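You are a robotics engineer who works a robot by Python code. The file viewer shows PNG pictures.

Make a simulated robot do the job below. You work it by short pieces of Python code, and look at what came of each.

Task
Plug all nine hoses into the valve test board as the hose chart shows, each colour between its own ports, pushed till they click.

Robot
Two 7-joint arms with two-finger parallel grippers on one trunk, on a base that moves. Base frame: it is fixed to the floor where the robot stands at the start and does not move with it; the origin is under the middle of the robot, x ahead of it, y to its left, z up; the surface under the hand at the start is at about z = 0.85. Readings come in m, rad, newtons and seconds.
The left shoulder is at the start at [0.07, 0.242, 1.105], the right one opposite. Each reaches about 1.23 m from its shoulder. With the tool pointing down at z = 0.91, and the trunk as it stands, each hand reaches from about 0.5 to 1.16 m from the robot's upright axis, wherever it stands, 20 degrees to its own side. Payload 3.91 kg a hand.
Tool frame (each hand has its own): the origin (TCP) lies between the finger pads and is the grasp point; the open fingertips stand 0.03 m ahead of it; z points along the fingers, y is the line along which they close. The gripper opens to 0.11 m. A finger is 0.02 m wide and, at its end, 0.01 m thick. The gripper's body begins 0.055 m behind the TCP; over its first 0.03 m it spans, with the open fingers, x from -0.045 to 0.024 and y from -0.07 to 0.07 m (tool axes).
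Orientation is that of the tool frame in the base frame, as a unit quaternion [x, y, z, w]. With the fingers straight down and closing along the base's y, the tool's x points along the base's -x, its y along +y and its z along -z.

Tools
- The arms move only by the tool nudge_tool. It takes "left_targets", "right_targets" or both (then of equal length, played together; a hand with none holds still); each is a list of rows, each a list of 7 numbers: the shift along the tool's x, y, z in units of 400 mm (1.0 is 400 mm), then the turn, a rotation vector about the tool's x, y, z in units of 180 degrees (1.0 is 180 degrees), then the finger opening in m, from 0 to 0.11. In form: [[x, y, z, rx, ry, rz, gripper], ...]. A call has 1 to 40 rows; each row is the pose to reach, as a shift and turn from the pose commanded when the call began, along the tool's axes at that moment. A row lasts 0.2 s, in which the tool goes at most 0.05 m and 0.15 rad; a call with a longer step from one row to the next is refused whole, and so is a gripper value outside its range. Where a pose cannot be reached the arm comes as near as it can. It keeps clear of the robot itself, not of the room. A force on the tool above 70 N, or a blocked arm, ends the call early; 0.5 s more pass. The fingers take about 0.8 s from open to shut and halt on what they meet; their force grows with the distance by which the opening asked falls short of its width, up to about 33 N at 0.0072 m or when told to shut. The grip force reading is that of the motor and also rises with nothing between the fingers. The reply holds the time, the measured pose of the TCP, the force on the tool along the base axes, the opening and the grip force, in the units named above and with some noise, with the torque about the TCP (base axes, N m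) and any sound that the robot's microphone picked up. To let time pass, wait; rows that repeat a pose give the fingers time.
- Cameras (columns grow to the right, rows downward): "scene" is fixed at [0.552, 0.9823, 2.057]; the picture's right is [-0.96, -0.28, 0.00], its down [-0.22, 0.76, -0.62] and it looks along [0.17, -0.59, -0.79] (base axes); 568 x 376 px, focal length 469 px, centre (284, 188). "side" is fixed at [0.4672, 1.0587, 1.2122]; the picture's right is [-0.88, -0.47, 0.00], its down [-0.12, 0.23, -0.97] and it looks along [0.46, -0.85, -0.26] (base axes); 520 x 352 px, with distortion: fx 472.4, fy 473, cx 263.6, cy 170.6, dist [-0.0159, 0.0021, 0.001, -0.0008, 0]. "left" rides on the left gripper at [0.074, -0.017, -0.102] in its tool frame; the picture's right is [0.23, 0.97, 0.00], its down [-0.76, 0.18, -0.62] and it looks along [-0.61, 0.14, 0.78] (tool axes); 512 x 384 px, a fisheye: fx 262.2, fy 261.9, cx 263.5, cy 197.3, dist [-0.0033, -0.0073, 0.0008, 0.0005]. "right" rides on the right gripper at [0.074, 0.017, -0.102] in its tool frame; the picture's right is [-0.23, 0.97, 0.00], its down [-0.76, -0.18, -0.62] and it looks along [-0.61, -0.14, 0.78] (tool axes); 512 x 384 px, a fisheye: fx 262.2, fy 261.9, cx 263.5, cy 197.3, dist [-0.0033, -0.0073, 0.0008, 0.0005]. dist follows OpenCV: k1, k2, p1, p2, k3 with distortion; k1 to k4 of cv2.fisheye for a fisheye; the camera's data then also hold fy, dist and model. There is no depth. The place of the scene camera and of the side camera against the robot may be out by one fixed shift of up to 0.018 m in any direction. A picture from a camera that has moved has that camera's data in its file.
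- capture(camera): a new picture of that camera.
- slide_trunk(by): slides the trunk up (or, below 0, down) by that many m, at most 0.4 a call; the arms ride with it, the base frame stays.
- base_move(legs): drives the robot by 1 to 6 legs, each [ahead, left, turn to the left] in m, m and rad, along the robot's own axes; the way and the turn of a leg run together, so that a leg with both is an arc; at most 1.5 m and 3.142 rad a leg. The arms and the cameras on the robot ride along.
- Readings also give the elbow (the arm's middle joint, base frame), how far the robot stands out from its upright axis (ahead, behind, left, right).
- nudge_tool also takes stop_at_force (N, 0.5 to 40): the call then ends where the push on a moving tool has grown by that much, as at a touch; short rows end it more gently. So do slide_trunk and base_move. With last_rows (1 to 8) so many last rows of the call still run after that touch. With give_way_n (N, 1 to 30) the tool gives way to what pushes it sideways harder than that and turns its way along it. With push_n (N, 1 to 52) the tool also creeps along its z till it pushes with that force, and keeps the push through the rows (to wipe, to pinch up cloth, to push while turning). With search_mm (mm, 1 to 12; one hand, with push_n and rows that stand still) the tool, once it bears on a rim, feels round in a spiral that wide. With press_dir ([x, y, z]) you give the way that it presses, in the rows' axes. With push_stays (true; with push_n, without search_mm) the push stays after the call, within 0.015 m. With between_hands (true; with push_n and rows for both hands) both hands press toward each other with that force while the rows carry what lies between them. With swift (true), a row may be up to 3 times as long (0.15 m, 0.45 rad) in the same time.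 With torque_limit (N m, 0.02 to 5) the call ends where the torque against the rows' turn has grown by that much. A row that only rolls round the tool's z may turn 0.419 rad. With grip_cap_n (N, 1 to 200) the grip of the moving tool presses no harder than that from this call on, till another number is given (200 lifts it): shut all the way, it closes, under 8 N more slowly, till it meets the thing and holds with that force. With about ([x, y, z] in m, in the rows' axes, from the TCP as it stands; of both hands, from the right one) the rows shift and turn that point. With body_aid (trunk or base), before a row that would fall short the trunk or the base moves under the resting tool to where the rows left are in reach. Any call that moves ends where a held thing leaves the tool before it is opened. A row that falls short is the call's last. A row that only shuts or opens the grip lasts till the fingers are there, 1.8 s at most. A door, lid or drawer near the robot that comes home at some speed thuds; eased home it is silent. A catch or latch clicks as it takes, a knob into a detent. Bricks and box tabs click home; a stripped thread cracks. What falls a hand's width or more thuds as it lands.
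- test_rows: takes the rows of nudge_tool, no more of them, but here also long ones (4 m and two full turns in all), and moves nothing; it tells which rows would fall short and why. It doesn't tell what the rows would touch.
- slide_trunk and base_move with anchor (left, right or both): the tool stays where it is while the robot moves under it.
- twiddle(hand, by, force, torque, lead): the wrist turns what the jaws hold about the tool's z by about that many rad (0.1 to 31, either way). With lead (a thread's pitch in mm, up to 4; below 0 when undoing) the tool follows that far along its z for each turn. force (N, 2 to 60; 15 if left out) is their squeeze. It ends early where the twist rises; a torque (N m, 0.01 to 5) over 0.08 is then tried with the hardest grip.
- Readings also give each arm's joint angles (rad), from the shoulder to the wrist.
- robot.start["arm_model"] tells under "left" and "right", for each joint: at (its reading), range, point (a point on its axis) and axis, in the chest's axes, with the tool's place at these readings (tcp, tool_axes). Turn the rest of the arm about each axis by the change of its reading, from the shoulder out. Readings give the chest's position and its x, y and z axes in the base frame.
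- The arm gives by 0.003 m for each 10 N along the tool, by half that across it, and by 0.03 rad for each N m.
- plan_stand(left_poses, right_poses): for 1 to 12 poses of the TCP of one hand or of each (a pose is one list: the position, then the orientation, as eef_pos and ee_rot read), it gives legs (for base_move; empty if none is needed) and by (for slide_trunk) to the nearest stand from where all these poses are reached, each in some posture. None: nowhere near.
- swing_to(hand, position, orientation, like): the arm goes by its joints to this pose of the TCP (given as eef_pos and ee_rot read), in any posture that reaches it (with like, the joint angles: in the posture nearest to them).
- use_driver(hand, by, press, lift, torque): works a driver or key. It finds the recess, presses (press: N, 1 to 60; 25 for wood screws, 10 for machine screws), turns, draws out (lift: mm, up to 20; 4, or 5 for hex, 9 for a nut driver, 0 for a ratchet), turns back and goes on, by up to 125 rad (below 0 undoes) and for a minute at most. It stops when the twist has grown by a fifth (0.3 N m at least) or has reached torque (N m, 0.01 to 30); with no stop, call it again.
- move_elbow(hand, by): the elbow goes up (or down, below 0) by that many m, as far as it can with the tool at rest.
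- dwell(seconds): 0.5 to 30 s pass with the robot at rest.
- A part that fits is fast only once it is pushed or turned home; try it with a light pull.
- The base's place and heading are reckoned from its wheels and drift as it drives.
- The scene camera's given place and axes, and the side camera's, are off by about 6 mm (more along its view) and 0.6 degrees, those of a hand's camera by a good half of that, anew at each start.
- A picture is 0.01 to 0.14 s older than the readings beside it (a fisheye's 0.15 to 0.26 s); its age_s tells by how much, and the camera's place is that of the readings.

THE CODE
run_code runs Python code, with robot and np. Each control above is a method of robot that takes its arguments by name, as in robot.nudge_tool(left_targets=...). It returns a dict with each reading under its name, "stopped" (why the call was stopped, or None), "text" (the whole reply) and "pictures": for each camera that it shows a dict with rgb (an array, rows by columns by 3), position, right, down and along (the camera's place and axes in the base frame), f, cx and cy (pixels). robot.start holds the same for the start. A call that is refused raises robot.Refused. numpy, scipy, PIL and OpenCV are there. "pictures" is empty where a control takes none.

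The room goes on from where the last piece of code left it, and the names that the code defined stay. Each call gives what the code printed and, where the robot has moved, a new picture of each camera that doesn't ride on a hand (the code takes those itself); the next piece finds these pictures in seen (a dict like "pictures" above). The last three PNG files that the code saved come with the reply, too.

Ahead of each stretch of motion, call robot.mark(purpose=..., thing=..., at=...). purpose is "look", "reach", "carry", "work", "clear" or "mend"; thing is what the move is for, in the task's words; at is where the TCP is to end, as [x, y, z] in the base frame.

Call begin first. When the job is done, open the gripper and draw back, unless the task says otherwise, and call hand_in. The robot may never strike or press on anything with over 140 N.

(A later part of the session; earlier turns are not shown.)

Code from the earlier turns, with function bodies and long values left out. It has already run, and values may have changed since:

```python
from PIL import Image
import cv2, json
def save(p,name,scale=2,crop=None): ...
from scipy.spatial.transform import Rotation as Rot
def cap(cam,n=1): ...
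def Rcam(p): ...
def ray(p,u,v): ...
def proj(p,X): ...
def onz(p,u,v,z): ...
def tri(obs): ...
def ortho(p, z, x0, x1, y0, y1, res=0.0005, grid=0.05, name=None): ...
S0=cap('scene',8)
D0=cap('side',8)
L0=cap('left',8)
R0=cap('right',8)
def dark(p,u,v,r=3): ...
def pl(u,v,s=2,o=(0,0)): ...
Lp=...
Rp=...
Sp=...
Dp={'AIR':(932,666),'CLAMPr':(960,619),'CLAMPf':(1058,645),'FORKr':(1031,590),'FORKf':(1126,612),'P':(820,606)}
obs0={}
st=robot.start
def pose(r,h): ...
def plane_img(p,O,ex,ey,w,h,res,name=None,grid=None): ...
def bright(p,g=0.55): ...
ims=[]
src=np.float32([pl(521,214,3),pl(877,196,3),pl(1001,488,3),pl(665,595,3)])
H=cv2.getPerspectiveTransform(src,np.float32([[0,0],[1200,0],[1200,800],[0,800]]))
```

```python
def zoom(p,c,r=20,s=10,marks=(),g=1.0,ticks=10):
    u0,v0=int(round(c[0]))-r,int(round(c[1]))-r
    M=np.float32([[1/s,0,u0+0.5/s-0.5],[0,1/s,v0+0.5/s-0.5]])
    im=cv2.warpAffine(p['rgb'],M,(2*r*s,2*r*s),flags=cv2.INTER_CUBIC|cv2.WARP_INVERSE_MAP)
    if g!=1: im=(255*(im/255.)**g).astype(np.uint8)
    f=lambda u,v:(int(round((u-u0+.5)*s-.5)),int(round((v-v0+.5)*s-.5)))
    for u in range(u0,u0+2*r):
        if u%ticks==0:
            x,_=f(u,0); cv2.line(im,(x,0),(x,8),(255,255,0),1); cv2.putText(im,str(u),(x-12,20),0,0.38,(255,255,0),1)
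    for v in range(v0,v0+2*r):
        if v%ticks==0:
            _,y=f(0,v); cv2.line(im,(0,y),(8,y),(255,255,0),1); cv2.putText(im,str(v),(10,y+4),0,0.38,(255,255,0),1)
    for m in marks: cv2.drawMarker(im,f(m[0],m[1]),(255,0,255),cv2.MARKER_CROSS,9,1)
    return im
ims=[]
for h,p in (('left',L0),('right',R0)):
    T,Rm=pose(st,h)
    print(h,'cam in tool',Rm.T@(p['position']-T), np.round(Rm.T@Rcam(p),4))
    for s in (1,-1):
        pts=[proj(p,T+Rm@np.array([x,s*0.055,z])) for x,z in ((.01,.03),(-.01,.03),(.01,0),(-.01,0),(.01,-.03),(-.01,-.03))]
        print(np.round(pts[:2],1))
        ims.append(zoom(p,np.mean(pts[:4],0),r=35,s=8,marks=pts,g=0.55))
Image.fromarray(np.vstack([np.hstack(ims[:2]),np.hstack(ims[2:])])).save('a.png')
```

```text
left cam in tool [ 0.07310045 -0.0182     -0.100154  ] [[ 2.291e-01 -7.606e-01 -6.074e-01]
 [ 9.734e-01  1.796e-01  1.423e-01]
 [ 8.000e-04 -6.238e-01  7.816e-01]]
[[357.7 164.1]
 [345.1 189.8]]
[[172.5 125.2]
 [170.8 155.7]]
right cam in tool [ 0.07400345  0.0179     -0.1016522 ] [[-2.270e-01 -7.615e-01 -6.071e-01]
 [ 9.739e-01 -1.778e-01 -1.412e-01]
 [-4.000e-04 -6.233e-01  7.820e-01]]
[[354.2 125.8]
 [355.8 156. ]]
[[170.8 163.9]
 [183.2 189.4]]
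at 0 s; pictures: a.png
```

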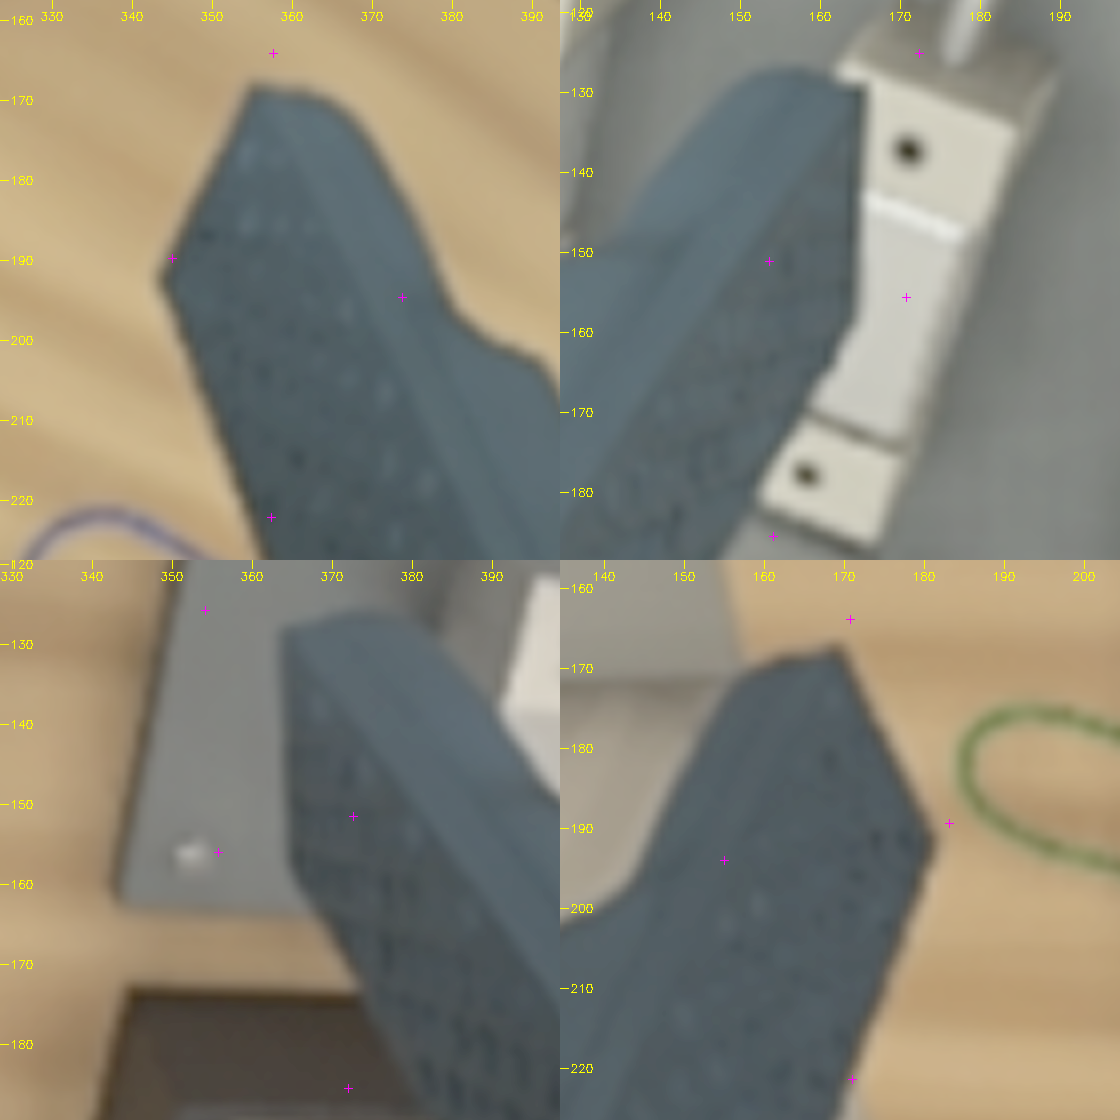

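```python
from scipy.optimize import least_squares
def adj(p,d):
    # d: 3 shift (camera axes), 3 rot (camera axes)
    q=dict(p); Rc=Rcam(p); q['position']=p['position']+Rc@d[:3]; R2=Rc@Rot.from_rotvec(d[3:6]).as_matrix()
    q['right'],q['down'],q['along']=R2.T; return q
OB=[]  # (cam, pic, name, u, v)
cn={'L':'left','R':'right','S':'scene'}
for k,o in obs0.items():
    for c,(p,u,v) in o.items(): OB.append((cn[c],p,k,u,v))
for k,uv in Dp.items(): OB.append(('side',D0,k)+dark(D0,*pl(*uv,3),r=2))
def add(cam,p,k,uv): OB.append((cam,p,k,uv[0],uv[1]))
sc=lambda u,v: pl(u,v,4,(70,40)); sd=lambda u,v: pl(u,v,3); rr=lambda u,v: pl(u,v,7,(195,85))
# boot centres of plugs
add('scene',S0,'B1a',sc(423,1163)); add('side',D0,'B1a',sd(345,900))
add('scene',S0,'B1b',sc(461,1194)); add('side',D0,'B1b',sd(370,932))
add('scene',S0,'K1a',sc(633,1156)); add('side',D0,'K1a',sd(607,929))
add('scene',S0,'K1b',sc(676,1124)); add('side',D0,'K1b',sd(673,909))
add('scene',S0,'G1a',sc(427,874)); add('side',D0,'G1a',sd(463,724))
add('scene',S0,'G1b',sc(432,908)); add('side',D0,'G1b',sd(457,742))
add('scene',S0,'B2a',sc(294,790)); add('side',D0,'B2a',sd(362,670))
add('scene',S0,'B2b',sc(338,812)); add('side',D0,'B2b',sd(396,685))
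add('scene',S0,'Y1a',sc(1056,340)); add('right',R0,'Y1a',rr(582,103)); add('left',L0,'Y1a',pl(37,245))
add('scene',S0,'Y1b',sc(1032,323)); add('right',R0,'Y1b',rr(541,221)); add('left',L0,'Y1b',pl(33,264))
add('scene',S0,'Y2a',sc(1033,271)); add('right',R0,'Y2a',rr(274,343))
add('scene',S0,'Y2b',sc(1050,249)); add('right',R0,'Y2b',rr(127,345))
add('scene',S0,'G2a',sc(828,272)); add('right',R0,'G2a',rr(645,884)); add('left',L0,'G2a',pl(67,401))
add('right',R0,'G2b',rr(584,955)); add('left',L0,'G2b',pl(64,412))
add('scene',S0,'K2a',sc(903,314)); add('right',R0,'K2a',rr(724,629)); add('left',L0,'K2a',pl(71,355))
add('scene',S0,'K2b',sc(933,300)); add('right',R0,'K2b',rr(605,576)); add('left',L0,'K2b',pl(52,336))
add('scene',S0,'scFL',sc(921,893)); add('left',L0,'scFL',pl(620,303)); add('side',D0,'scFL',sd(1031,776))
add('scene',S0,'scRR',sc(895,388)); add('left',L0,'scRR',pl(123,357)); add('right',R0,'scRR',(352.5,156.2))
add('scene',S0,'scRL',sc(615,735)); add('side',D0,'scRL',sd(704,663))
# finger corners: (hand,pic,tool pose,opening, side, xsign, u,v)
FC=[('left',0.1098,1,1,355,168.3),('left',0.1098,1,-1,343.3,192.3),('left',0.1098,-1,1,165.5,129),('left',0.1098,-1,-1,164.5,158),
    ('right',0.11,1,1,363.5,128.3),('right',0.11,1,-1,365,157.5),('right',0.11,-1,1,169.3,167.2),('right',0.11,-1,-1,181.5,191.5)]
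def toolcam(h):
    p=dict(L0); s=-1 if h=='left' else 1
    p['position']=np.array([0.074,0.017*s,-0.102]); p['right']=np.array([-0.2285*s,0.9735,0]); p['down']=np.array([-0.7612,-0.1787*s,-0.6234]); p['along']=np.array([-0.607,-0.1425*s,0.7819]); return p
MAN=['P','1A','1B','2A','2B','3A','3B','4A','4B']; CYL=['CLAMP','FORK','LIFT','JOG']
def ports_of(b):
    x,y,z,yaw,pitch,cp,cu,vr,vf,au,av,dz,dza=b
    ev=np.array([np.cos(yaw),np.sin(yaw),0]); eu=np.array([np.sin(yaw),-np.cos(yaw),0]); O=np.array([x,y,z]); P={}
    for i,k in enumerate(MAN): P[k]=O+eu*pitch*(i-4)
    for i,k in enumerate(CYL):
        P[k+'r']=O+eu*(cu+cp*(i-1))+ev*vr+[0,0,dz]; P[k+'f']=O+eu*(cu+cp*(i-1))+ev*vf+[0,0,dz]
    P['AIR']=O+eu*au+ev*av+[0,0,dza]; return P
b0=np.array([0.865,0.062,0.906,np.radians(-14),0.0355,0.088,-0.01,-0.089,-0.168,-0.18,-0.125,0,0])
CAMS=['left','right','scene','side']
free=sorted({o[2] for o in OB}-set(ports_of(b0)))
f0=np.array([tri([(o[1],o[3],o[4]) for o in OB if o[2]==k])[0] for k in free])
def res(x):
    cd=dict(zip(CAMS,x[:24].reshape(4,6))); P=ports_of(x[24:37]); fg=x[37:40]; zt=x[40]; P.update(zip(free,x[41:].reshape(-1,3))); r=[]
    for c,p,k,u,v in OB: r+=list((proj(adj(p,cd[c]),P[k])-[u,v])/(0.5 if k in free else 0.25))
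    for h,w,s,xs,u,v in FC: r+=list((proj(adj(toolcam(h),cd[h]),[xs*fg[0],s*(w/2+fg[1]),fg[2]])-[u,v])/0.7)
    for c in CAMS:
        s=(0.0025,0.004) if c in('left','right') else (0.012,0.007)
        r+=list(cd[c][:3]/s[0])+list(cd[c][3:]/s[1])
    r+=list((fg-[0.01,0,0.03])/[0.001,0.002,0.002])
    r+=[(P[k][2]-zt)/0.001 for k in free if not k.startswith('sc')]
    r+=[x[36]/0.002]
    return np.array(r)
sol=least_squares(res,np.r_[np.zeros(24),b0,0.01,0,0.03,0.865,f0.ravel()],loss='soft_l1',x_scale=0.01)
x=sol.x; np.set_printoptions(precision=4,suppress=True,linewidth=160)
print(sol.cost); print(x[:24].reshape(4,6)); print(x[24:37],np.degrees(x[27])); print(x[37:41])
CD=dict(zip(CAMS,x[:24].reshape(4,6))); BP=x[24:37].copy(); PORT=ports_of(BP); FP=dict(zip(free,x[41:].reshape(-1,3)))
for k in PORT: print(k,PORT[k])
for k in FP: print(k,FP[k])
r=res(x); print(np.round(r[2*len(OB):2*len(OB)+16],1))
```

```text
33.95883417108513
[[ 0.0011 -0.0012 -0.001   0.0005  0.0009  0.0011]
 [-0.0008 -0.0017  0.0025 -0.0024 -0.0015 -0.0036]
 [ 0.0019 -0.0119  0.0061  0.0013 -0.0076 -0.0058]
 [-0.0009 -0.0179  0.0058 -0.      0.0035  0.0027]]
[ 0.8663  0.0613  0.9024 -0.2463  0.0357  0.0893 -0.0103 -0.0892 -0.1686 -0.1838 -0.1288  0.      0.    ] -14.11048289104567
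[0.0095 0.002  0.0286 0.8616]
P [0.9011 0.1999 0.9024]
1A [0.8924 0.1652 0.9024]
1B [0.8837 0.1306 0.9024]
2A [0.875  0.0959 0.9024]
2B [0.8663 0.0613 0.9024]
3A [0.8576 0.0266 0.9024]
3B [ 0.8489 -0.008   0.9024]
4A [ 0.8402 -0.0426  0.9024]
4B [ 0.8315 -0.0773  0.9024]
CLAMPr [0.8041 0.1796 0.9024]
CLAMPf [0.7271 0.1989 0.9024]
FORKr [0.7823 0.093  0.9024]
FORKf [0.7053 0.1123 0.9024]
LIFTr [0.7606 0.0064 0.9024]
LIFTf [0.6836 0.0258 0.9024]
JOGr [ 0.7388 -0.0802  0.9024]
JOGf [ 0.6618 -0.0608  0.9024]
AIR [0.7862 0.271  0.9024]
B1a [0.96   0.6026 0.862 ]
B1b [0.9294 0.6168 0.8614]
B2a [1.1763 0.3681 0.8618]
B2b [1.1363 0.3768 0.8616]
G1a [1.0513 0.4067 0.8616]
G1b [1.0358 0.4308 0.8618]
G2a [ 0.9575 -0.2913  0.8618]
G2b [ 0.9813 -0.3128  0.8615]
K1a [0.8315 0.5617 0.8613]
K1b [0.8125 0.533  0.8617]
K2a [ 0.8775 -0.2561  0.8613]
K2b [ 0.8554 -0.2828  0.8612]
Y1a [ 0.7348 -0.2643  0.8619]
Y1b [ 0.7598 -0.279   0.8619]
Y2a [ 0.7753 -0.3451  0.8618]
Y2b [ 0.7671 -0.3787  0.8618]
scFL [0.7011 0.3239 0.8681]
scRL [0.9615 0.2583 0.8684]
scRR [ 0.8569 -0.1565  0.8664]
[ 0.2 -0.3 -0.1 -0.2 -0.   0.5 -0.1 -0.   0.3 -0.4 -0.6 -0.3  0.1  0.1  0.1  0.5]
at 0 s; pictures: none, as the robot has not moved
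```

```python
def A(cam,p): return adj(p,CD[cam])
a=ortho(A('scene',S0),0.859,0.72,1.32,0.22,0.75,res=0.0006)
Image.fromarray(a).save('a.png')
b=ortho(A('side',D0),0.859,0.72,1.32,0.22,0.75,res=0.0006,name='b.png')
c1=ortho(A('right',R0),0.8616,0.70,0.90,-0.42,-0.22,res=0.00025,grid=0.02)
c2=ortho(A('scene',S0),0.8616,0.44,0.64,-0.32,-0.12,res=0.00025,grid=0.02)
Image.fromarray(np.hstack([c1[:800,:800],c2[:800,:800]])).save('c.png')
Sa,Da=A('scene',S0),A('side',D0)
for k,(s,d) in {'chartTL':((340,360),(521,214)),'chartTR':((687,38),(877,196)),'chartBL':((567,678),(665,595)),'chartBR':((855,340),(1001,488)),'standRL':((362,583),(493,550)),'signTL':((92,292),(321,20)),'signBL':((122,365),(326,110)),'postR':((830,116),(998,450))}.items():
    print(k,tri([(Sa,)+sc(*s),(Da,)+sd(*d)]))
for k,s in {'tabFR':(1387,300),'tabRR':(848,95),'tabRL':(0,1030),'tabF':(800,1270),'postL':(15,975)}.items(): print(k,onz(Sa,*sc(*s),0.855))
```

```text
chartTL (array([1.1437, 0.207 , 1.1686]), [array([ 0., -0.]), array([-0.,  0.])])
chartTR (array([ 1.042 , -0.1969,  1.1673]), [array([ 0.1, -0. ]), array([-0.1,  0. ])])
chartBL (array([1.0013, 0.2439, 0.9079]), [array([-0.3,  0.1]), array([ 0.4, -0. ])])
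chartBR (array([ 0.8966, -0.1658,  0.9071]), [array([-0.2,  0. ]), array([ 0.3, -0. ])])
standRL (array([1.1923, 0.2013, 0.9037]), [array([-0.2,  0.1]), array([ 0.3, -0. ])])
signTL (array([1.2225, 0.3099, 1.3004]), [array([-0.2,  0.1]), array([0.2, 0. ])])
signBL (array([1.2222, 0.3119, 1.2419]), [array([-0.3,  0.1]), array([ 0.3, -0. ])])
postR (array([ 1.0257, -0.5152,  0.8604]), [array([ 0.2, -0. ]), array([-0.2,  0. ])])
tabFR [ 0.4518 -0.4076  0.855 ]
tabRR [ 1.0207 -0.5598  0.855 ]
tabRL [1.2848 0.5992 0.855 ]
tabF [0.7048 0.599  0.855 ]
postL [1.2978 0.5596 0.855 ]
at 0 s; pictures: a.png, b.png, c.png
```

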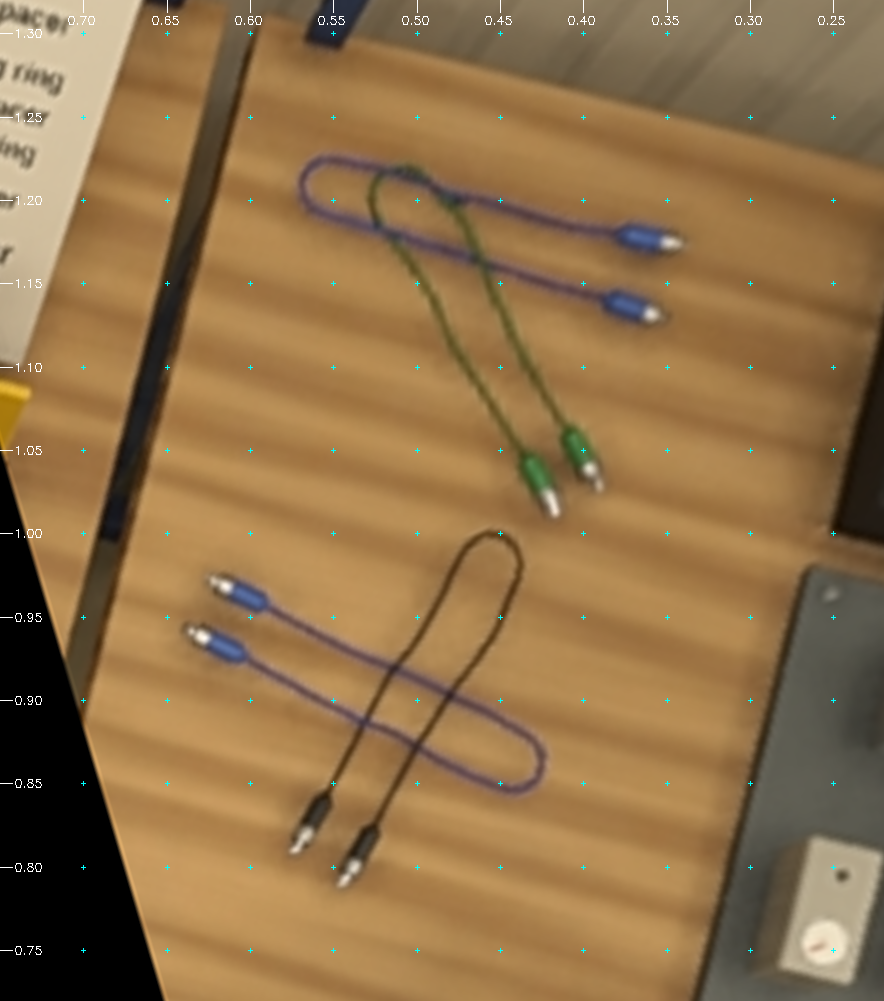

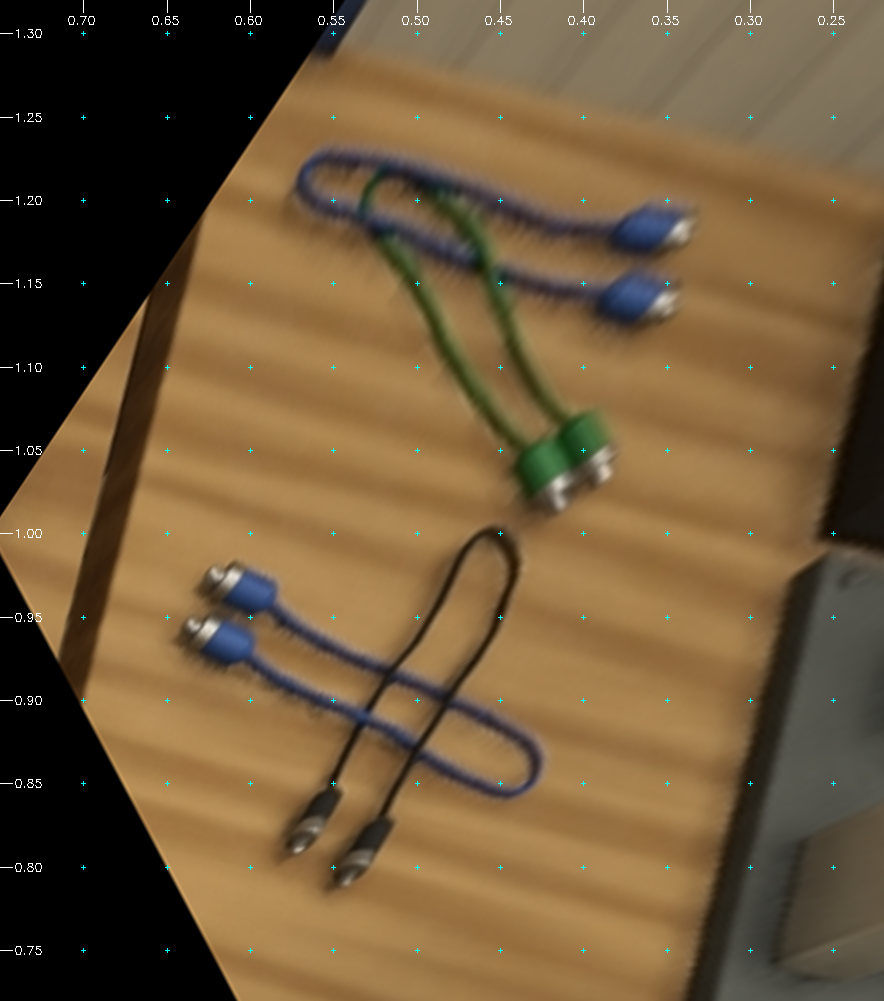

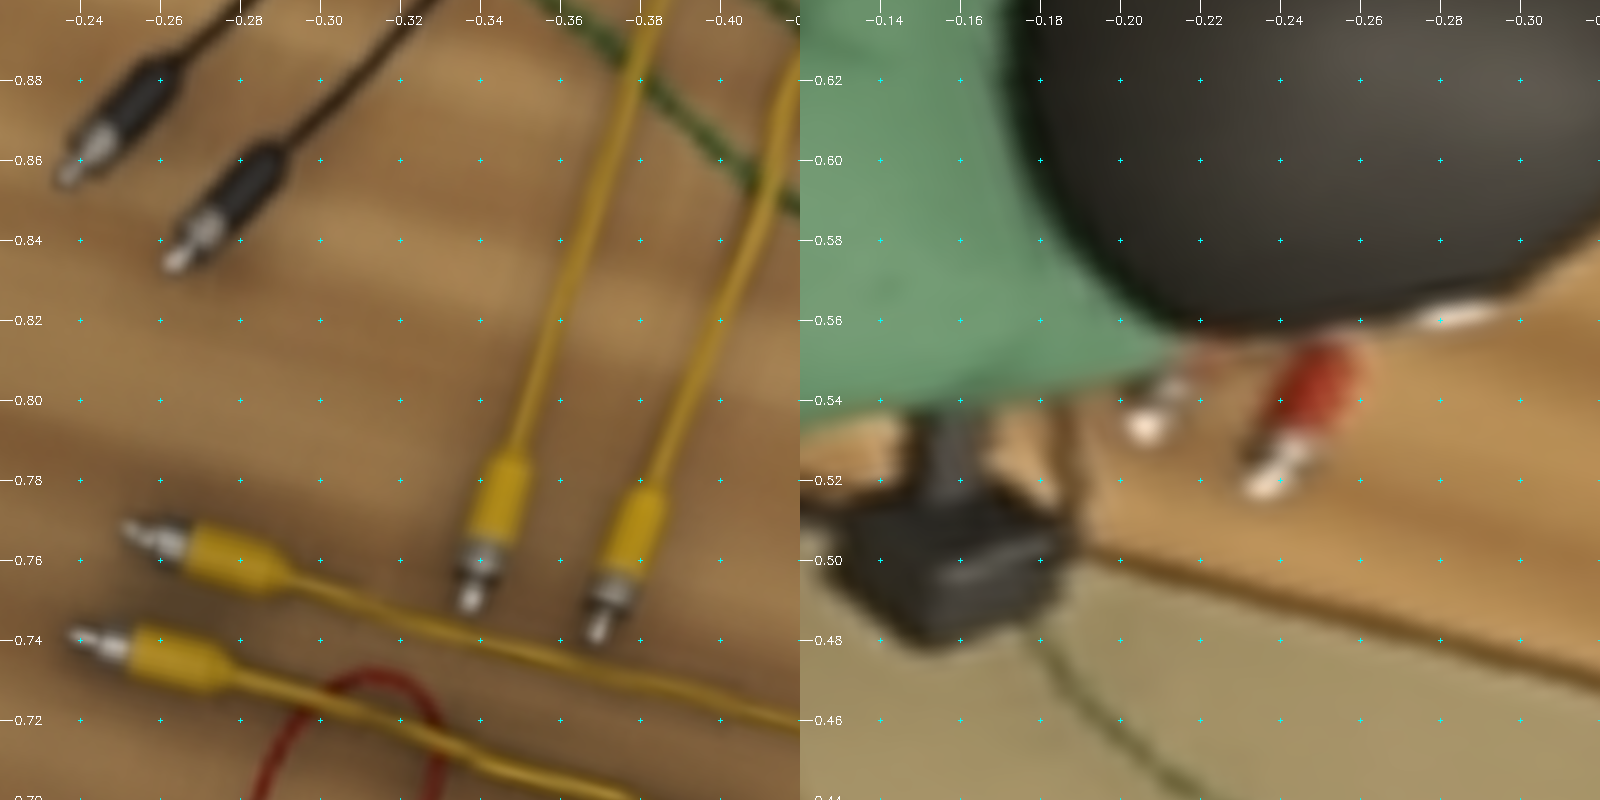

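```python
AM=robot.start['arm_model']
def rotm(ax,a):
    x,y,z=ax; c,s=np.cos(a),np.sin(a); C=1-c
    return np.array([[c+x*x*C,x*y*C-z*s,x*z*C+y*s],[y*x*C+z*s,c+y*y*C,y*z*C-x*s],[z*x*C-y*s,z*y*C+x*s,c+z*z*C]])
KM={}
for h in AM:
    m=AM[h]; ax=np.array(m['axis']); ax/=np.linalg.norm(ax,axis=1)[:,None]
    ta=np.array(m['tool_axes']).T; u,s,vt=np.linalg.svd(ta)
    KM[h]=dict(at=np.array(m['at']),rng=np.array(m['range']),pt=np.array(m['point']),ax=ax,tcp=np.array(m['tcp']),ta=u@vt)
def fk(h,q):
    m=KM[h]; R=np.eye(3); t=np.zeros(3); pts=np.zeros((7,3)); axs=np.zeros((7,3))
    for i in range(7):
        pts[i]=R@m['pt'][i]+t; axs[i]=R@m['ax'][i]
        Ri=rotm(m['ax'][i],q[i]-m['at'][i]); t=R@(m['pt'][i]-Ri@m['pt'][i])+t; R=R@Ri
    return R@m['tcp']+t,R@m['ta'],pts,axs
def logR(R):
    return Rot.from_matrix(R).as_rotvec()
def ik(h,T,Rt,q0,it=60,center=0.0):
    m=KM[h]; q=np.array(q0,float); lo,hi=m['rng'].T; mid=(lo+hi)/2; hr=(hi-lo)/2
    for k in range(it):
        p,R,pts,axs=fk(h,q); e=np.r_[T-p,0.3*logR(Rt@R.T)]
        if np.linalg.norm(e)<2e-4 and (center==0 or k>it-15): break
        J=np.vstack([np.cross(axs,p-pts).T,0.3*axs.T])
        w=np.ones(7)
        for _ in range(3):
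            Jw=J*w; Ji=Jw.T@np.linalg.inv(Jw@Jw.T+1e-4*np.eye(6)); dq=w*(Ji@e)
            bad=((q<=lo+1e-6)&(dq<0))|((q>=hi-1e-6)&(dq>0))
            if not bad.any(): break
            w[bad]=0
        if center and k<=it-15:
            g=-((q-mid)/hr)**7/hr; N=np.eye(7)-np.linalg.pinv(J)@J; dq+=center*N@g
        n=np.abs(dq).max()
        if n>0.4: dq*=0.4/n
        q=np.clip(q+dq,lo,hi)
    p,R,_,_=fk(h,q); return q,np.linalg.norm(np.r_[T-p,0.3*logR(Rt@R.T)])
UP=np.array([0,0,1.]); ZT=0.8555
def hd(a): return np.array([np.cos(a),np.sin(a),0.])
def Rpick(psi,th):
    a=hd(psi); z=np.cos(th)*a-np.sin(th)*UP; x=np.sin(th)*a+np.cos(th)*UP; return np.array([x,np.cross(z,x),z]).T
def Rins(phi,th):
    d=hd(phi); z=-np.cos(th)*UP+np.sin(th)*d; x=-np.sin(th)*UP-np.cos(th)*d; return np.array([x,np.cross(z,x),z]).T
def gpt(th): return np.array([-0.0095,0,0.03])+0.0053*np.array([np.cos(th),0,-np.sin(th)])
YAW=BP[3]; EV=hd(YAW); EU=hd(YAW-np.pi/2); O=BP[:3].copy()
def uvb(X): return np.array([(X-O)@EU,(X-O)@EV,X[2]])
def frb(u,v,z): X=O+u*EU+v*EV; X[2]=z; return X
D=np.radians
FP['Ra']=np.array([0.555,-0.222,0.8616]); FP['Rb']=np.array([0.542,-0.25,0.8616])
HEAD={'Y1a':76,'Y1b':74,'Y2a':166,'Y2b':160,'K2a':135,'K2b':135,'G2a':50,'G2b':50,'Ra':148,'Rb':148,'K1a':150,'K1b':148,'B1a':65,'B1b':65,'G1a':205,'G1b':206,'B2a':-97,'B2b':-108}
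def chest(stand):
    bx,by,hh,tz=stand; Rz=rotm(UP,hh); return np.array([bx,by,1.104+tz])+Rz@[0.016,0,0],Rz@rotm([0,1,0],0.012)
def tochest(stand,T,R):
    c,Rc=chest(stand); return Rc.T@(T-c),Rc.T@R
def margin(h,q): lo,hi=KM[h]['rng'].T; return np.minimum(q-lo,hi-q)
for h in KM:
    p,R,pts,_=fk(h,KM[h]['at']); print(np.linalg.norm(pts[3]-pts[1]),np.linalg.norm(pts[5]-pts[3]),np.linalg.norm(p-pts[5]))
for k in FP: print(k,uvb(FP[k]))
print(uvb(np.zeros(3)), uvb(np.array([0.4518,-0.4076,0])), uvb(np.array([1.2848,0.5992,0])), uvb(np.array([1.0013,0.2439,0.908])), uvb(np.array([1.042,-0.1969,1.167])), uvb(np.array([1.2222,0.3119,1.24])))
import time
def best(h,stand,T,R,seeds=None):
    Tc,Rc=tochest(stand,T,R); out=[]
    q0=KM[h]['at']
    for dq5,dq7 in ((0,0),(0,2),(0,4),(1.5,0),(1.5,3),(-1.2,1),(-1.2,3.5)):
        q=q0.copy(); q[6]+=dq7; q[4]+=dq5; q[5]=1.2
        q,e=ik(h,Tc,Rc,q,it=45,center=0.3)
        if e<1e-3: out.append((margin(h,q).min(),q))
    return max(out,key=lambda o:o[0]) if out else (None,None)
t0=time.time()
for stand in [(0,0,0,0),(0,0,0,0.3)]:
    print(stand)
    for k in ['Y1a','Y2a','K2a','G2a','Ra']:
        for h in ['right','left']:
            R=Rpick(D(HEAD[k]),D(38)); m,q=best(h,stand,FP[k]-R@gpt(D(38)),R); print(k,h,m and round(m,2),q)
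print(time.time()-t0)
```

```text
0.5420573493644376 0.5005998801438131 0.19002694545774293
0.5421218589948205 0.5005243850203505 0.18992869714711363
B1a [-0.5478 -0.041   0.862 ]
B1b [-0.5542 -0.0743  0.8614]
B2a [-0.3731  0.2259  0.8618]
B2b [-0.3718  0.1849  0.8616]
G1a [-0.3801  0.0952  0.8616]
G1b [-0.3996  0.0743  0.8618]
G2a [0.3197 0.1744 0.8618]
G2b [0.3348 0.2028 0.8615]
K1a [-0.4769 -0.1558  0.8613]
K1b [-0.4443 -0.1672  0.8617]
K2a [0.3051 0.0883 0.8613]
K2b [0.3363 0.0733 0.8612]
Y1a [ 0.3479 -0.0481  0.8619]
Y1b [ 0.3559 -0.0203  0.8619]
Y2a [0.4163 0.0109 0.8618]
Y2b [0.4509 0.0111 0.8618]
scFL [-0.2144 -0.2242  0.8681]
scRL [-0.2142  0.0443  0.8684]
scRR [0.2135 0.044  0.8664]
Ra [ 0.3506 -0.2328  0.8616]
Rb [ 0.381  -0.2386  0.8616]
[ 0.2706 -0.8252  0.    ] [ 0.5558 -0.2877  0.    ] [-0.6237  0.2747  0.    ] [-0.21    0.0864  0.908 ] [0.2076 0.2334 1.167 ] [-0.3298  0.2841  1.24  ]
(0, 0, 0, 0)
Y1a right 0.58 [ 1.2782  1.1956 -1.4165  1.9309 -1.0508  0.7987 -0.8929]
Y1a left 0.02 [ 1.8052 -0.382  -2.1121  1.1341 -1.4654  1.9464  2.6806]
Y2a right 0.08 [ 1.7341  0.7206 -2.0704  1.2762 -0.7345  1.9309 -2.4048]
Y2a left None None
K2a right 0.26 [ 1.5479  0.6425 -1.7522  1.0589 -0.6516  1.7437 -1.9489]
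K2a left None None
G2a right 0.98 [ 1.3997  0.9534 -1.5139  1.5338 -1.276   0.6324 -0.5041]
G2a left None None
Ra right 0.47 [ 1.4713  1.0421 -1.6521  1.9802 -0.7808  1.5381 -1.7163]
Ra left 0.18 [ 1.7054 -0.1    -1.9332  1.4168 -0.6815  1.8257 -2.2765]
(0, 0, 0, 0.3)
Y1a right 0.87 [ 0.7558  1.0072 -1.241   1.6472 -1.1084  0.6726 -1.2597]
Y1a left 0.0 [ 1.1285 -0.4014 -1.863   0.7358 -2.2668  1.9755  2.5533]
Y2a right 0.19 [ 1.2581  0.5803 -1.8581  0.9303 -1.0222  1.8198 -2.5984]
Y2a left None None
K2a right 0.31 [ 1.1945  0.4228 -1.6947  0.6129 -0.8181  1.6967 -2.2751]
K2a left None None
G2a right 1.17 [ 0.9132  0.7701 -1.2535  1.2346 -1.2482  0.5194 -0.9145]
G2a left None None
Ra right 0.63 [ 1.0751  0.8948 -1.681   1.6947 -1.0493  1.3801 -1.9832]
Ra left 0.21 [ 1.2447 -0.1648 -1.9748  1.1013 -1.0993  1.7968 -2.4079]
2.3753626346588135
at 0 s; pictures: none, as the robot has not moved
```

```python
def mkstand(u,v,dh,tz): X=frb(u,v,0); return (X[0],X[1],YAW+D(dh),tz)
th=D(38)
tasks=[('right',k) for k in ['Y1a','Y2b','K2a','Rb']]+[('left',k) for k in ['G1a','K1a','B1a','B2a']]+[('left','Ra'),('right','K1b')]
ins=[('right','JOGf'),('right','CLAMPf'),('right','P'),('left','LIFTf'),('left','4B'),('left','AIR')]
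t0=time.time()
for u,v,dh,tz in [(0,-0.66,0,0.1),(0,-0.66,0,0.3),(0,-0.60,0,0.3),(-0.1,-0.62,0,0.3),(0.2,-0.66,0,0.25),(0.2,-0.66,-15,0.25),(-0.25,-0.64,0,0.25),(-0.25,-0.64,15,0.25)]:
    s=mkstand(u,v,dh,tz); o=[]
    for h,k in tasks:
        R=Rpick(D(HEAD[k]),th); m,q=best(h,s,FP[k]-R@gpt(th),R); o.append(f'{h[0]}{k}:{m if m is None else round(m,2)}')
    for h,k in ins:
        R=Rins(YAW,th); m,q=best(h,s,PORT[k]+[0,0,0.02]-R@gpt(th),R); o.append(f'{h[0]}{k}:{m if m is None else round(m,2)}')
    print((u,v,dh,tz),' '.join(o))
print(time.time()-t0)
Sfull=cap('scene',4); save(Sfull,'a.png',2.5)
```

```text
(0, -0.66, 0, 0.1) rY1a:0.54 rY2b:0.11 rK2a:0.28 rRb:0.3 lG1a:0.26 lK1a:0.08 lB1a:0.15 lB2a:0.93 lRa:0.19 rK1b:0.2 rJOGf:None rCLAMPf:0.13 rP:0.45 lLIFTf:0.1 l4B:0.46 lAIR:None
(0, -0.66, 0, 0.3) rY1a:0.77 rY2b:0.22 rK2a:0.35 rRb:0.48 lG1a:0.33 lK1a:0.25 lB1a:0.26 lB2a:0.98 lRa:0.15 rK1b:0.15 rJOGf:0.07 rCLAMPf:0.27 rP:0.38 lLIFTf:0.24 l4B:0.44 lAIR:0.12
(0, -0.6, 0, 0.3) rY1a:0.65 rY2b:0.25 rK2a:0.42 rRb:0.53 lG1a:0.4 lK1a:0.26 lB1a:0.21 lB2a:1.06 lRa:0.17 rK1b:0.18 rJOGf:None rCLAMPf:0.26 rP:0.32 lLIFTf:0.23 l4B:0.34 lAIR:0.04
(-0.1, -0.62, 0, 0.3) rY1a:0.81 rY2b:0.21 rK2a:0.32 rRb:0.44 lG1a:0.46 lK1a:0.28 lB1a:0.17 lB2a:1.08 lRa:None rK1b:0.37 rJOGf:0.0 rCLAMPf:0.15 rP:0.38 lLIFTf:0.34 l4B:0.37 lAIR:0.12
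(0.2, -0.66, 0, 0.25) rY1a:0.57 rY2b:0.28 rK2a:0.48 rRb:0.49 lG1a:0.13 lK1a:0.2 lB1a:0.19 lB2a:0.65 lRa:0.45 rK1b:None rJOGf:0.16 rCLAMPf:0.21 rP:0.31 lLIFTf:0.02 l4B:0.34 lAIR:0.09
(0.2, -0.66, -15, 0.25) rY1a:0.7 rY2b:0.23 rK2a:0.38 rRb:0.53 lG1a:0.2 lK1a:None lB1a:0.25 lB2a:0.76 lRa:0.52 rK1b:None rJOGf:0.27 rCLAMPf:0.15 rP:0.06 lLIFTf:None l4B:0.13 lAIR:0.03
(-0.25, -0.64, 0, 0.25) rY1a:0.86 rY2b:None rK2a:0.16 rRb:0.29 lG1a:0.55 lK1a:0.31 lB1a:0.08 lB2a:1.1 lRa:None rK1b:0.65 rJOGf:0.03 rCLAMPf:None rP:0.27 lLIFTf:0.15 l4B:0.21 lAIR:0.24
(-0.25, -0.64, 15, 0.25) rY1a:0.74 rY2b:None rK2a:0.23 rRb:0.25 lG1a:0.46 lK1a:0.3 lB1a:0.15 lB2a:0.76 lRa:None rK1b:0.72 rJOGf:None rCLAMPf:None rP:0.15 lLIFTf:0.08 l4B:None lAIR:0.33
15.36217737197876
at 0 s; pictures: a.png
```

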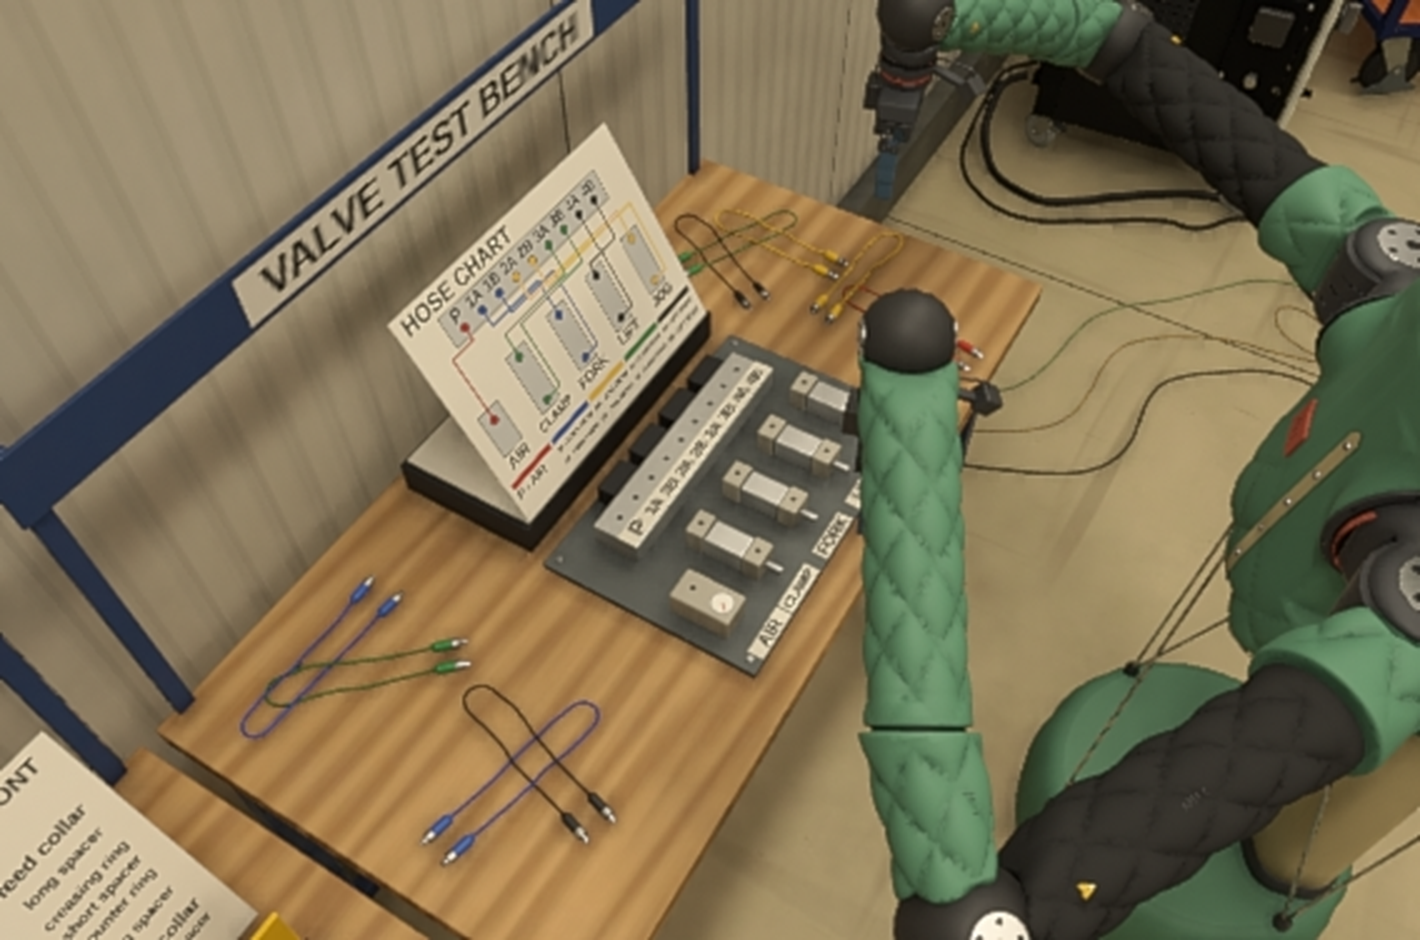

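```python
for zz in (0.1,0.2,0.3): print(zz,onz(Sa,1018/2.5,800/2.5,zz),onz(Sa,1050/2.5,715/2.5,zz))
ins=[('right','JOGf',0),('right','JOGf',45),('right','CLAMPf',30),('right','P',0),('right','4B',0),('right','LIFTf',30),('left','LIFTf',-30),('left','4B',0),('left','AIR',-45),('left','1A',0)]
for u,v,dh,tz in [(0,-0.70,0,0.3),(0,-0.70,0,0.36),(0,-0.74,0,0.3),(0,-0.74,0,0.2)]:
    s=mkstand(u,v,dh,tz); o=[]
    for h,k in tasks:
        R=Rpick(D(HEAD[k]),th); m,q=best(h,s,FP[k]-R@gpt(th),R); o.append(f'{h[0]}{k}:{m if m is None else round(m,2)}')
    for h,k,l in ins:
        R=Rins(YAW+D(l),th); m,q=best(h,s,PORT[k]+[0,0,0.02]-R@gpt(th),R); o.append(f'{h[0]}{k}{l}:{m if m is None else round(m,2)}')
    for uu,vv,hh in [(0.3,-0.1,-104),(0.35,0,-60),(0.3,-0.15,-140)]:
        R=Rpick(D(hh),th); m,q=best('right',s,frb(uu,vv,0.862)-R@gpt(th),R); o.append(f'trail{hh}:{m if m is None else round(m,2)}')
    print((u,v,dh,tz),' '.join(o))
```

```text
0.1 [0.2742 0.0447 0.1   ] [ 0.239 -0.134  0.1  ]
0.2 [0.2884 0.0919 0.2   ] [ 0.2551 -0.0777  0.2   ]
0.3 [0.3027 0.1391 0.3   ] [ 0.2712 -0.0214  0.3   ]
(0, -0.7, 0, 0.3) rY1a:0.85 rY2b:0.2 rK2a:0.3 rRb:0.44 lG1a:0.28 lK1a:0.24 lB1a:0.29 lB2a:0.86 lRa:0.13 rK1b:0.11 rJOGf0:0.13 rJOGf45:0.18 rCLAMPf30:0.3 rP0:0.44 r4B0:0.42 rLIFTf30:0.16 lLIFTf-30:0.28 l4B0:0.5 lAIR-45:0.25 l1A0:0.44 trail-104:0.0 trail-60:0.05 trail-140:0.18
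(0, -0.7, 0, 0.36) rY1a:0.94 rY2b:0.2 rK2a:0.3 rRb:0.49 lG1a:0.28 lK1a:0.21 lB1a:0.26 lB2a:0.71 lRa:0.1 rK1b:0.06 rJOGf0:0.22 rJOGf45:0.27 rCLAMPf30:0.39 rP0:0.5 r4B0:0.51 rLIFTf30:0.25 lLIFTf-30:0.37 l4B0:0.54 lAIR-45:0.33 l1A0:0.52 trail-104:0.03 trail-60:0.03 trail-140:0.15
(0, -0.74, 0, 0.3) rY1a:0.94 rY2b:0.16 rK2a:0.23 rRb:0.42 lG1a:0.21 lK1a:0.2 lB1a:0.31 lB2a:0.66 lRa:0.1 rK1b:0.06 rJOGf0:0.19 rJOGf45:0.24 rCLAMPf30:0.36 rP0:0.51 r4B0:0.5 rLIFTf30:0.23 lLIFTf-30:0.34 l4B0:0.57 lAIR-45:0.32 l1A0:0.52 trail-104:0.05 trail-60:0.1 trail-140:0.11
(0, -0.74, 0, 0.2) rY1a:0.8 rY2b:0.12 rK2a:0.22 rRb:0.34 lG1a:0.21 lK1a:0.15 lB1a:0.28 lB2a:0.85 lRa:0.14 rK1b:0.13 rJOGf0:0.06 rJOGf45:0.12 rCLAMPf30:0.25 rP0:0.5 r4B0:0.4 rLIFTf30:0.1 lLIFTf-30:0.23 l4B0:0.56 lAIR-45:0.2 l1A0:0.42 trail-104:0.01 trail-60:0.16 trail-140:0.12
at 0 s; pictures: none, as the robot has not moved
```

```python
s=mkstand(0,-0.70,0,0.33); t=s[2]
V=np.array([[np.sin(t)/t,-(1-np.cos(t))/t],[(1-np.cos(t))/t,np.sin(t)/t]])
leg=np.linalg.solve(V,s[:2]); print(s,leg)
robot.mark(purpose='reach',thing='yellow hose',at=[0.735,-0.28,0.88])
r=robot.base_move(legs=[[float(leg[0]),float(leg[1]),float(t)]]); print(r['text'])
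L1=cap('left',6); R1=cap('right',6); r1=r
save(L1,'l.png'); save(R1,'r.png')
```

```text
(np.float64(0.18740852063431857), np.float64(0.23194539679436418), np.float64(-0.24627438549507524), 0.33) [0.1579 0.2538]
t: 2.6
left_eef_pos: [0.8197, 0.3089, 1.1334]
left_ee_rot: [0.122, 0.993, 0.0, -0.001]
left_ft_force: [-0.2, -0.1, 0.0]
left_moment: [0.02, -0.01, -0.02]
left_gripper_width: 0.1098
left_gripper_force: 0.1
left_joint angles: [1.522, 0.897, -1.023, 2.14, -1.312, 2.011, -1.85]
left_elbow: [0.7614, 0.7575, 1.1079]
right_eef_pos: [0.7839, -0.195, 1.1507]
right_ee_rot: [0.122, 0.993, 0.0, -0.001]
right_ft_force: [0.6, 0.3, 0.1]
right_moment: [0.01, 0.0, -0.02]
right_gripper_width: 0.1102
right_gripper_force: 0.1
right_joint angles: [1.581, 0.908, -1.098, 1.934, -1.388, 2.012, -2.075]
right_elbow: [0.4419, -0.4961, 1.1258]
trunk travel left (down, up): [-0.55, 0.39]
robot x, y, heading: [0.1846, 0.2319, -0.244]
stands out: [0.751, 0.27, 0.738, 0.743]
chest position: [0.193, 0.2331, 1.1049]
chest axes: [[0.9703, -0.2418, -0.0094], [0.2418, 0.9703, -0.0003], [0.0092, -0.002, 1.0]]
at 3 s; pictures: scene, side, l.png, r.png
```

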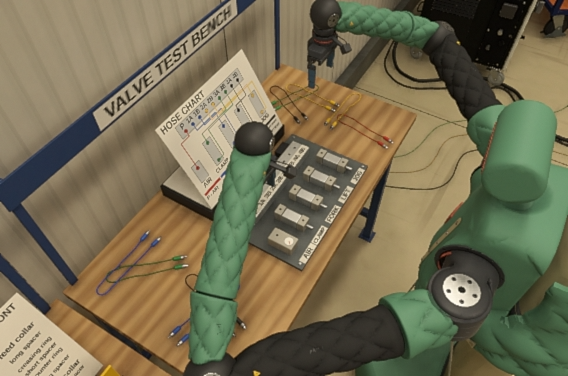

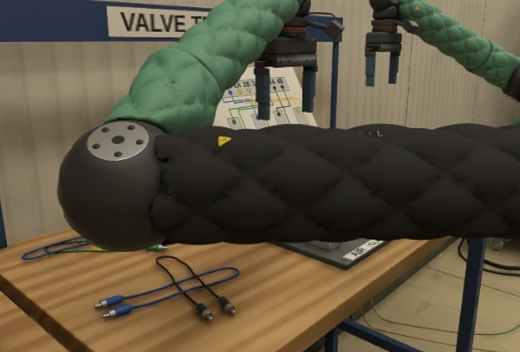

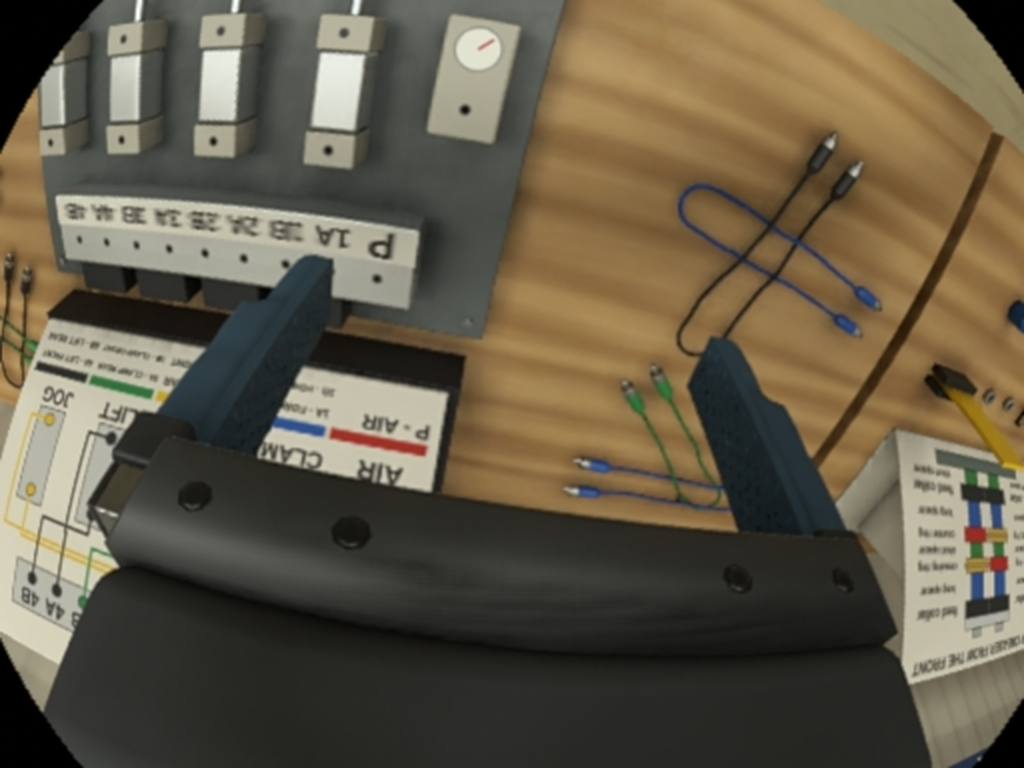

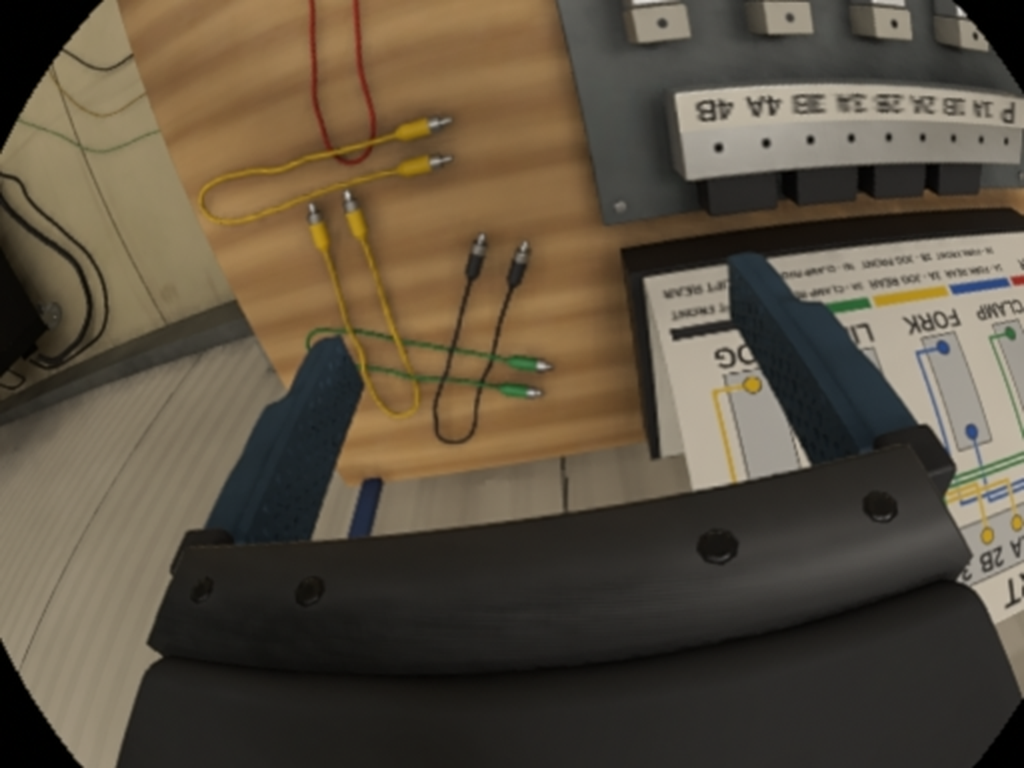

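```python
BL=np.array([1.0013,0.2439,0.9079]);BR=np.array([0.8966,-0.1658,0.9071]);TL=np.array([1.1437,0.207,1.1686])
ex=(BR-BL)/np.linalg.norm(BR-BL); ey=-(TL-BL)/np.linalg.norm(TL-BL)
a=plane_img(A('right',R1),BL,ex,ey,(0,0.43),(-0.10,0.0),0.0003); b=plane_img(A('left',L1),BL,ex,ey,(0,0.43),(-0.10,0.0),0.0003)
Image.fromarray(np.vstack([a,b])).save('a.png')
def find_ports(cam,p,names=None,off=(0,0),r=3,mark=None):
    out={}
    for k in names or PORT:
        uv=proj(A(cam,p),PORT[k])+off
        if not(6<uv[0]<505 and 6<uv[1]<377): continue
        u,v=dark(p,*uv,r=r); u,v=dark(p,u,v,r=r); out[k]=(u,v); print(cam,k,np.round([u,v],1),np.round(np.array([u,v])-uv+off,1))
    return out
fl=find_ports('left',L1,['P','1B','2A','2B','3A','3B','4A','4B','AIR','CLAMPr','CLAMPf','FORKr','FORKf','LIFTr','LIFTf','JOGr'])
fr=find_ports('right',R1,MAN+['JOGr','LIFTr','FORKr','CLAMPr'])
```

```text
left P [188.1 139. ] [ 1.  -2.3]
left 1B [144.2 133.7] [ 2.3 -0.3]
left 2A [121.5 128.8] [ 0.4 -2.2]
left 2B [102.  126.2] [ 0.3 -2.1]
left 3A [ 84.1 124. ] [ 0.2 -2.1]
left 3B [ 67.8 122.2] [ 0.2 -2. ]
left 4A [ 52.9 120.6] [ 0. -2.]
left 4B [ 39.4 119.4] [ 0.  -1.8]
left AIR [232.1  54.5] [ 1.5 -3.1]
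left CLAMPr [163.6  74.7] [ 0.8 -2.9]
left CLAMPf [171.5  16. ] [ 1.1 -3.1]
left FORKr [106.2  70.3] [ 0.4 -2.7]
left FORKf [109.9  15.1] [ 0.6 -2.9]
left LIFTr [60.3 69.5] [ 0.1 -2.4]
left LIFTf [61.2 19.1] [ 0.3 -2.6]
left JOGr [24.8 70.9] [-0.1 -2.2]
right P [502.6  70.1] [-0.6 -0.7]
right 1A [490.2  69.4] [-0.5 -0.6]
right 1B [476.3  68.6] [-0.5 -0.6]
right 2A [460.9  68.3] [-0.6 -0.5]
right 2B [443.9  68.2] [-0.6 -0.5]
right 3A [425.2  68.6] [-0.7 -0.5]
right 3B [404.8  69.5] [-0.7 -0.4]
right 4A [382.6  71.1] [-0.8 -0.3]
right 4B [358.8  73.4] [-0.9 -0.2]
right JOGr [330.7  11.2] [-1.3 -0.2]
right LIFTr [394.5   8.4] [-1.1 -0.4]
right FORKr [446.7  11.5] [-0.8 -0.5]
code3:7: RuntimeWarning: invalid value encountered in scalar divide
  yy,xx=np.mgrid[vi-r:vi+r+1,ui-r:ui+r+1]; u,v=(a*xx).sum()/a.sum(),(a*yy).sum()/a.sum()
Traceback (most recent call last):
  File "code12", line 14, in <module>
    fr=find_ports('right',R1,MAN+['JOGr','LIFTr','FORKr','CLAMPr'])
  File "code12", line 11, in find_ports
    u,v=dark(p,*uv,r=r); u,v=dark(p,u,v,r=r); out[k]=(u,v); print(cam,k,np.round([u,v],1),np.round(np.array([u,v])-uv+off,1))
                             ~~~~^^^^^^^^^^^
  File "code3", line 5, in dark
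    ui,vi=int(round(u)),int(round(v))
              ~~~~~^^^
ValueError: cannot convert float NaN to integer
at 3 s; pictures: a.png
```

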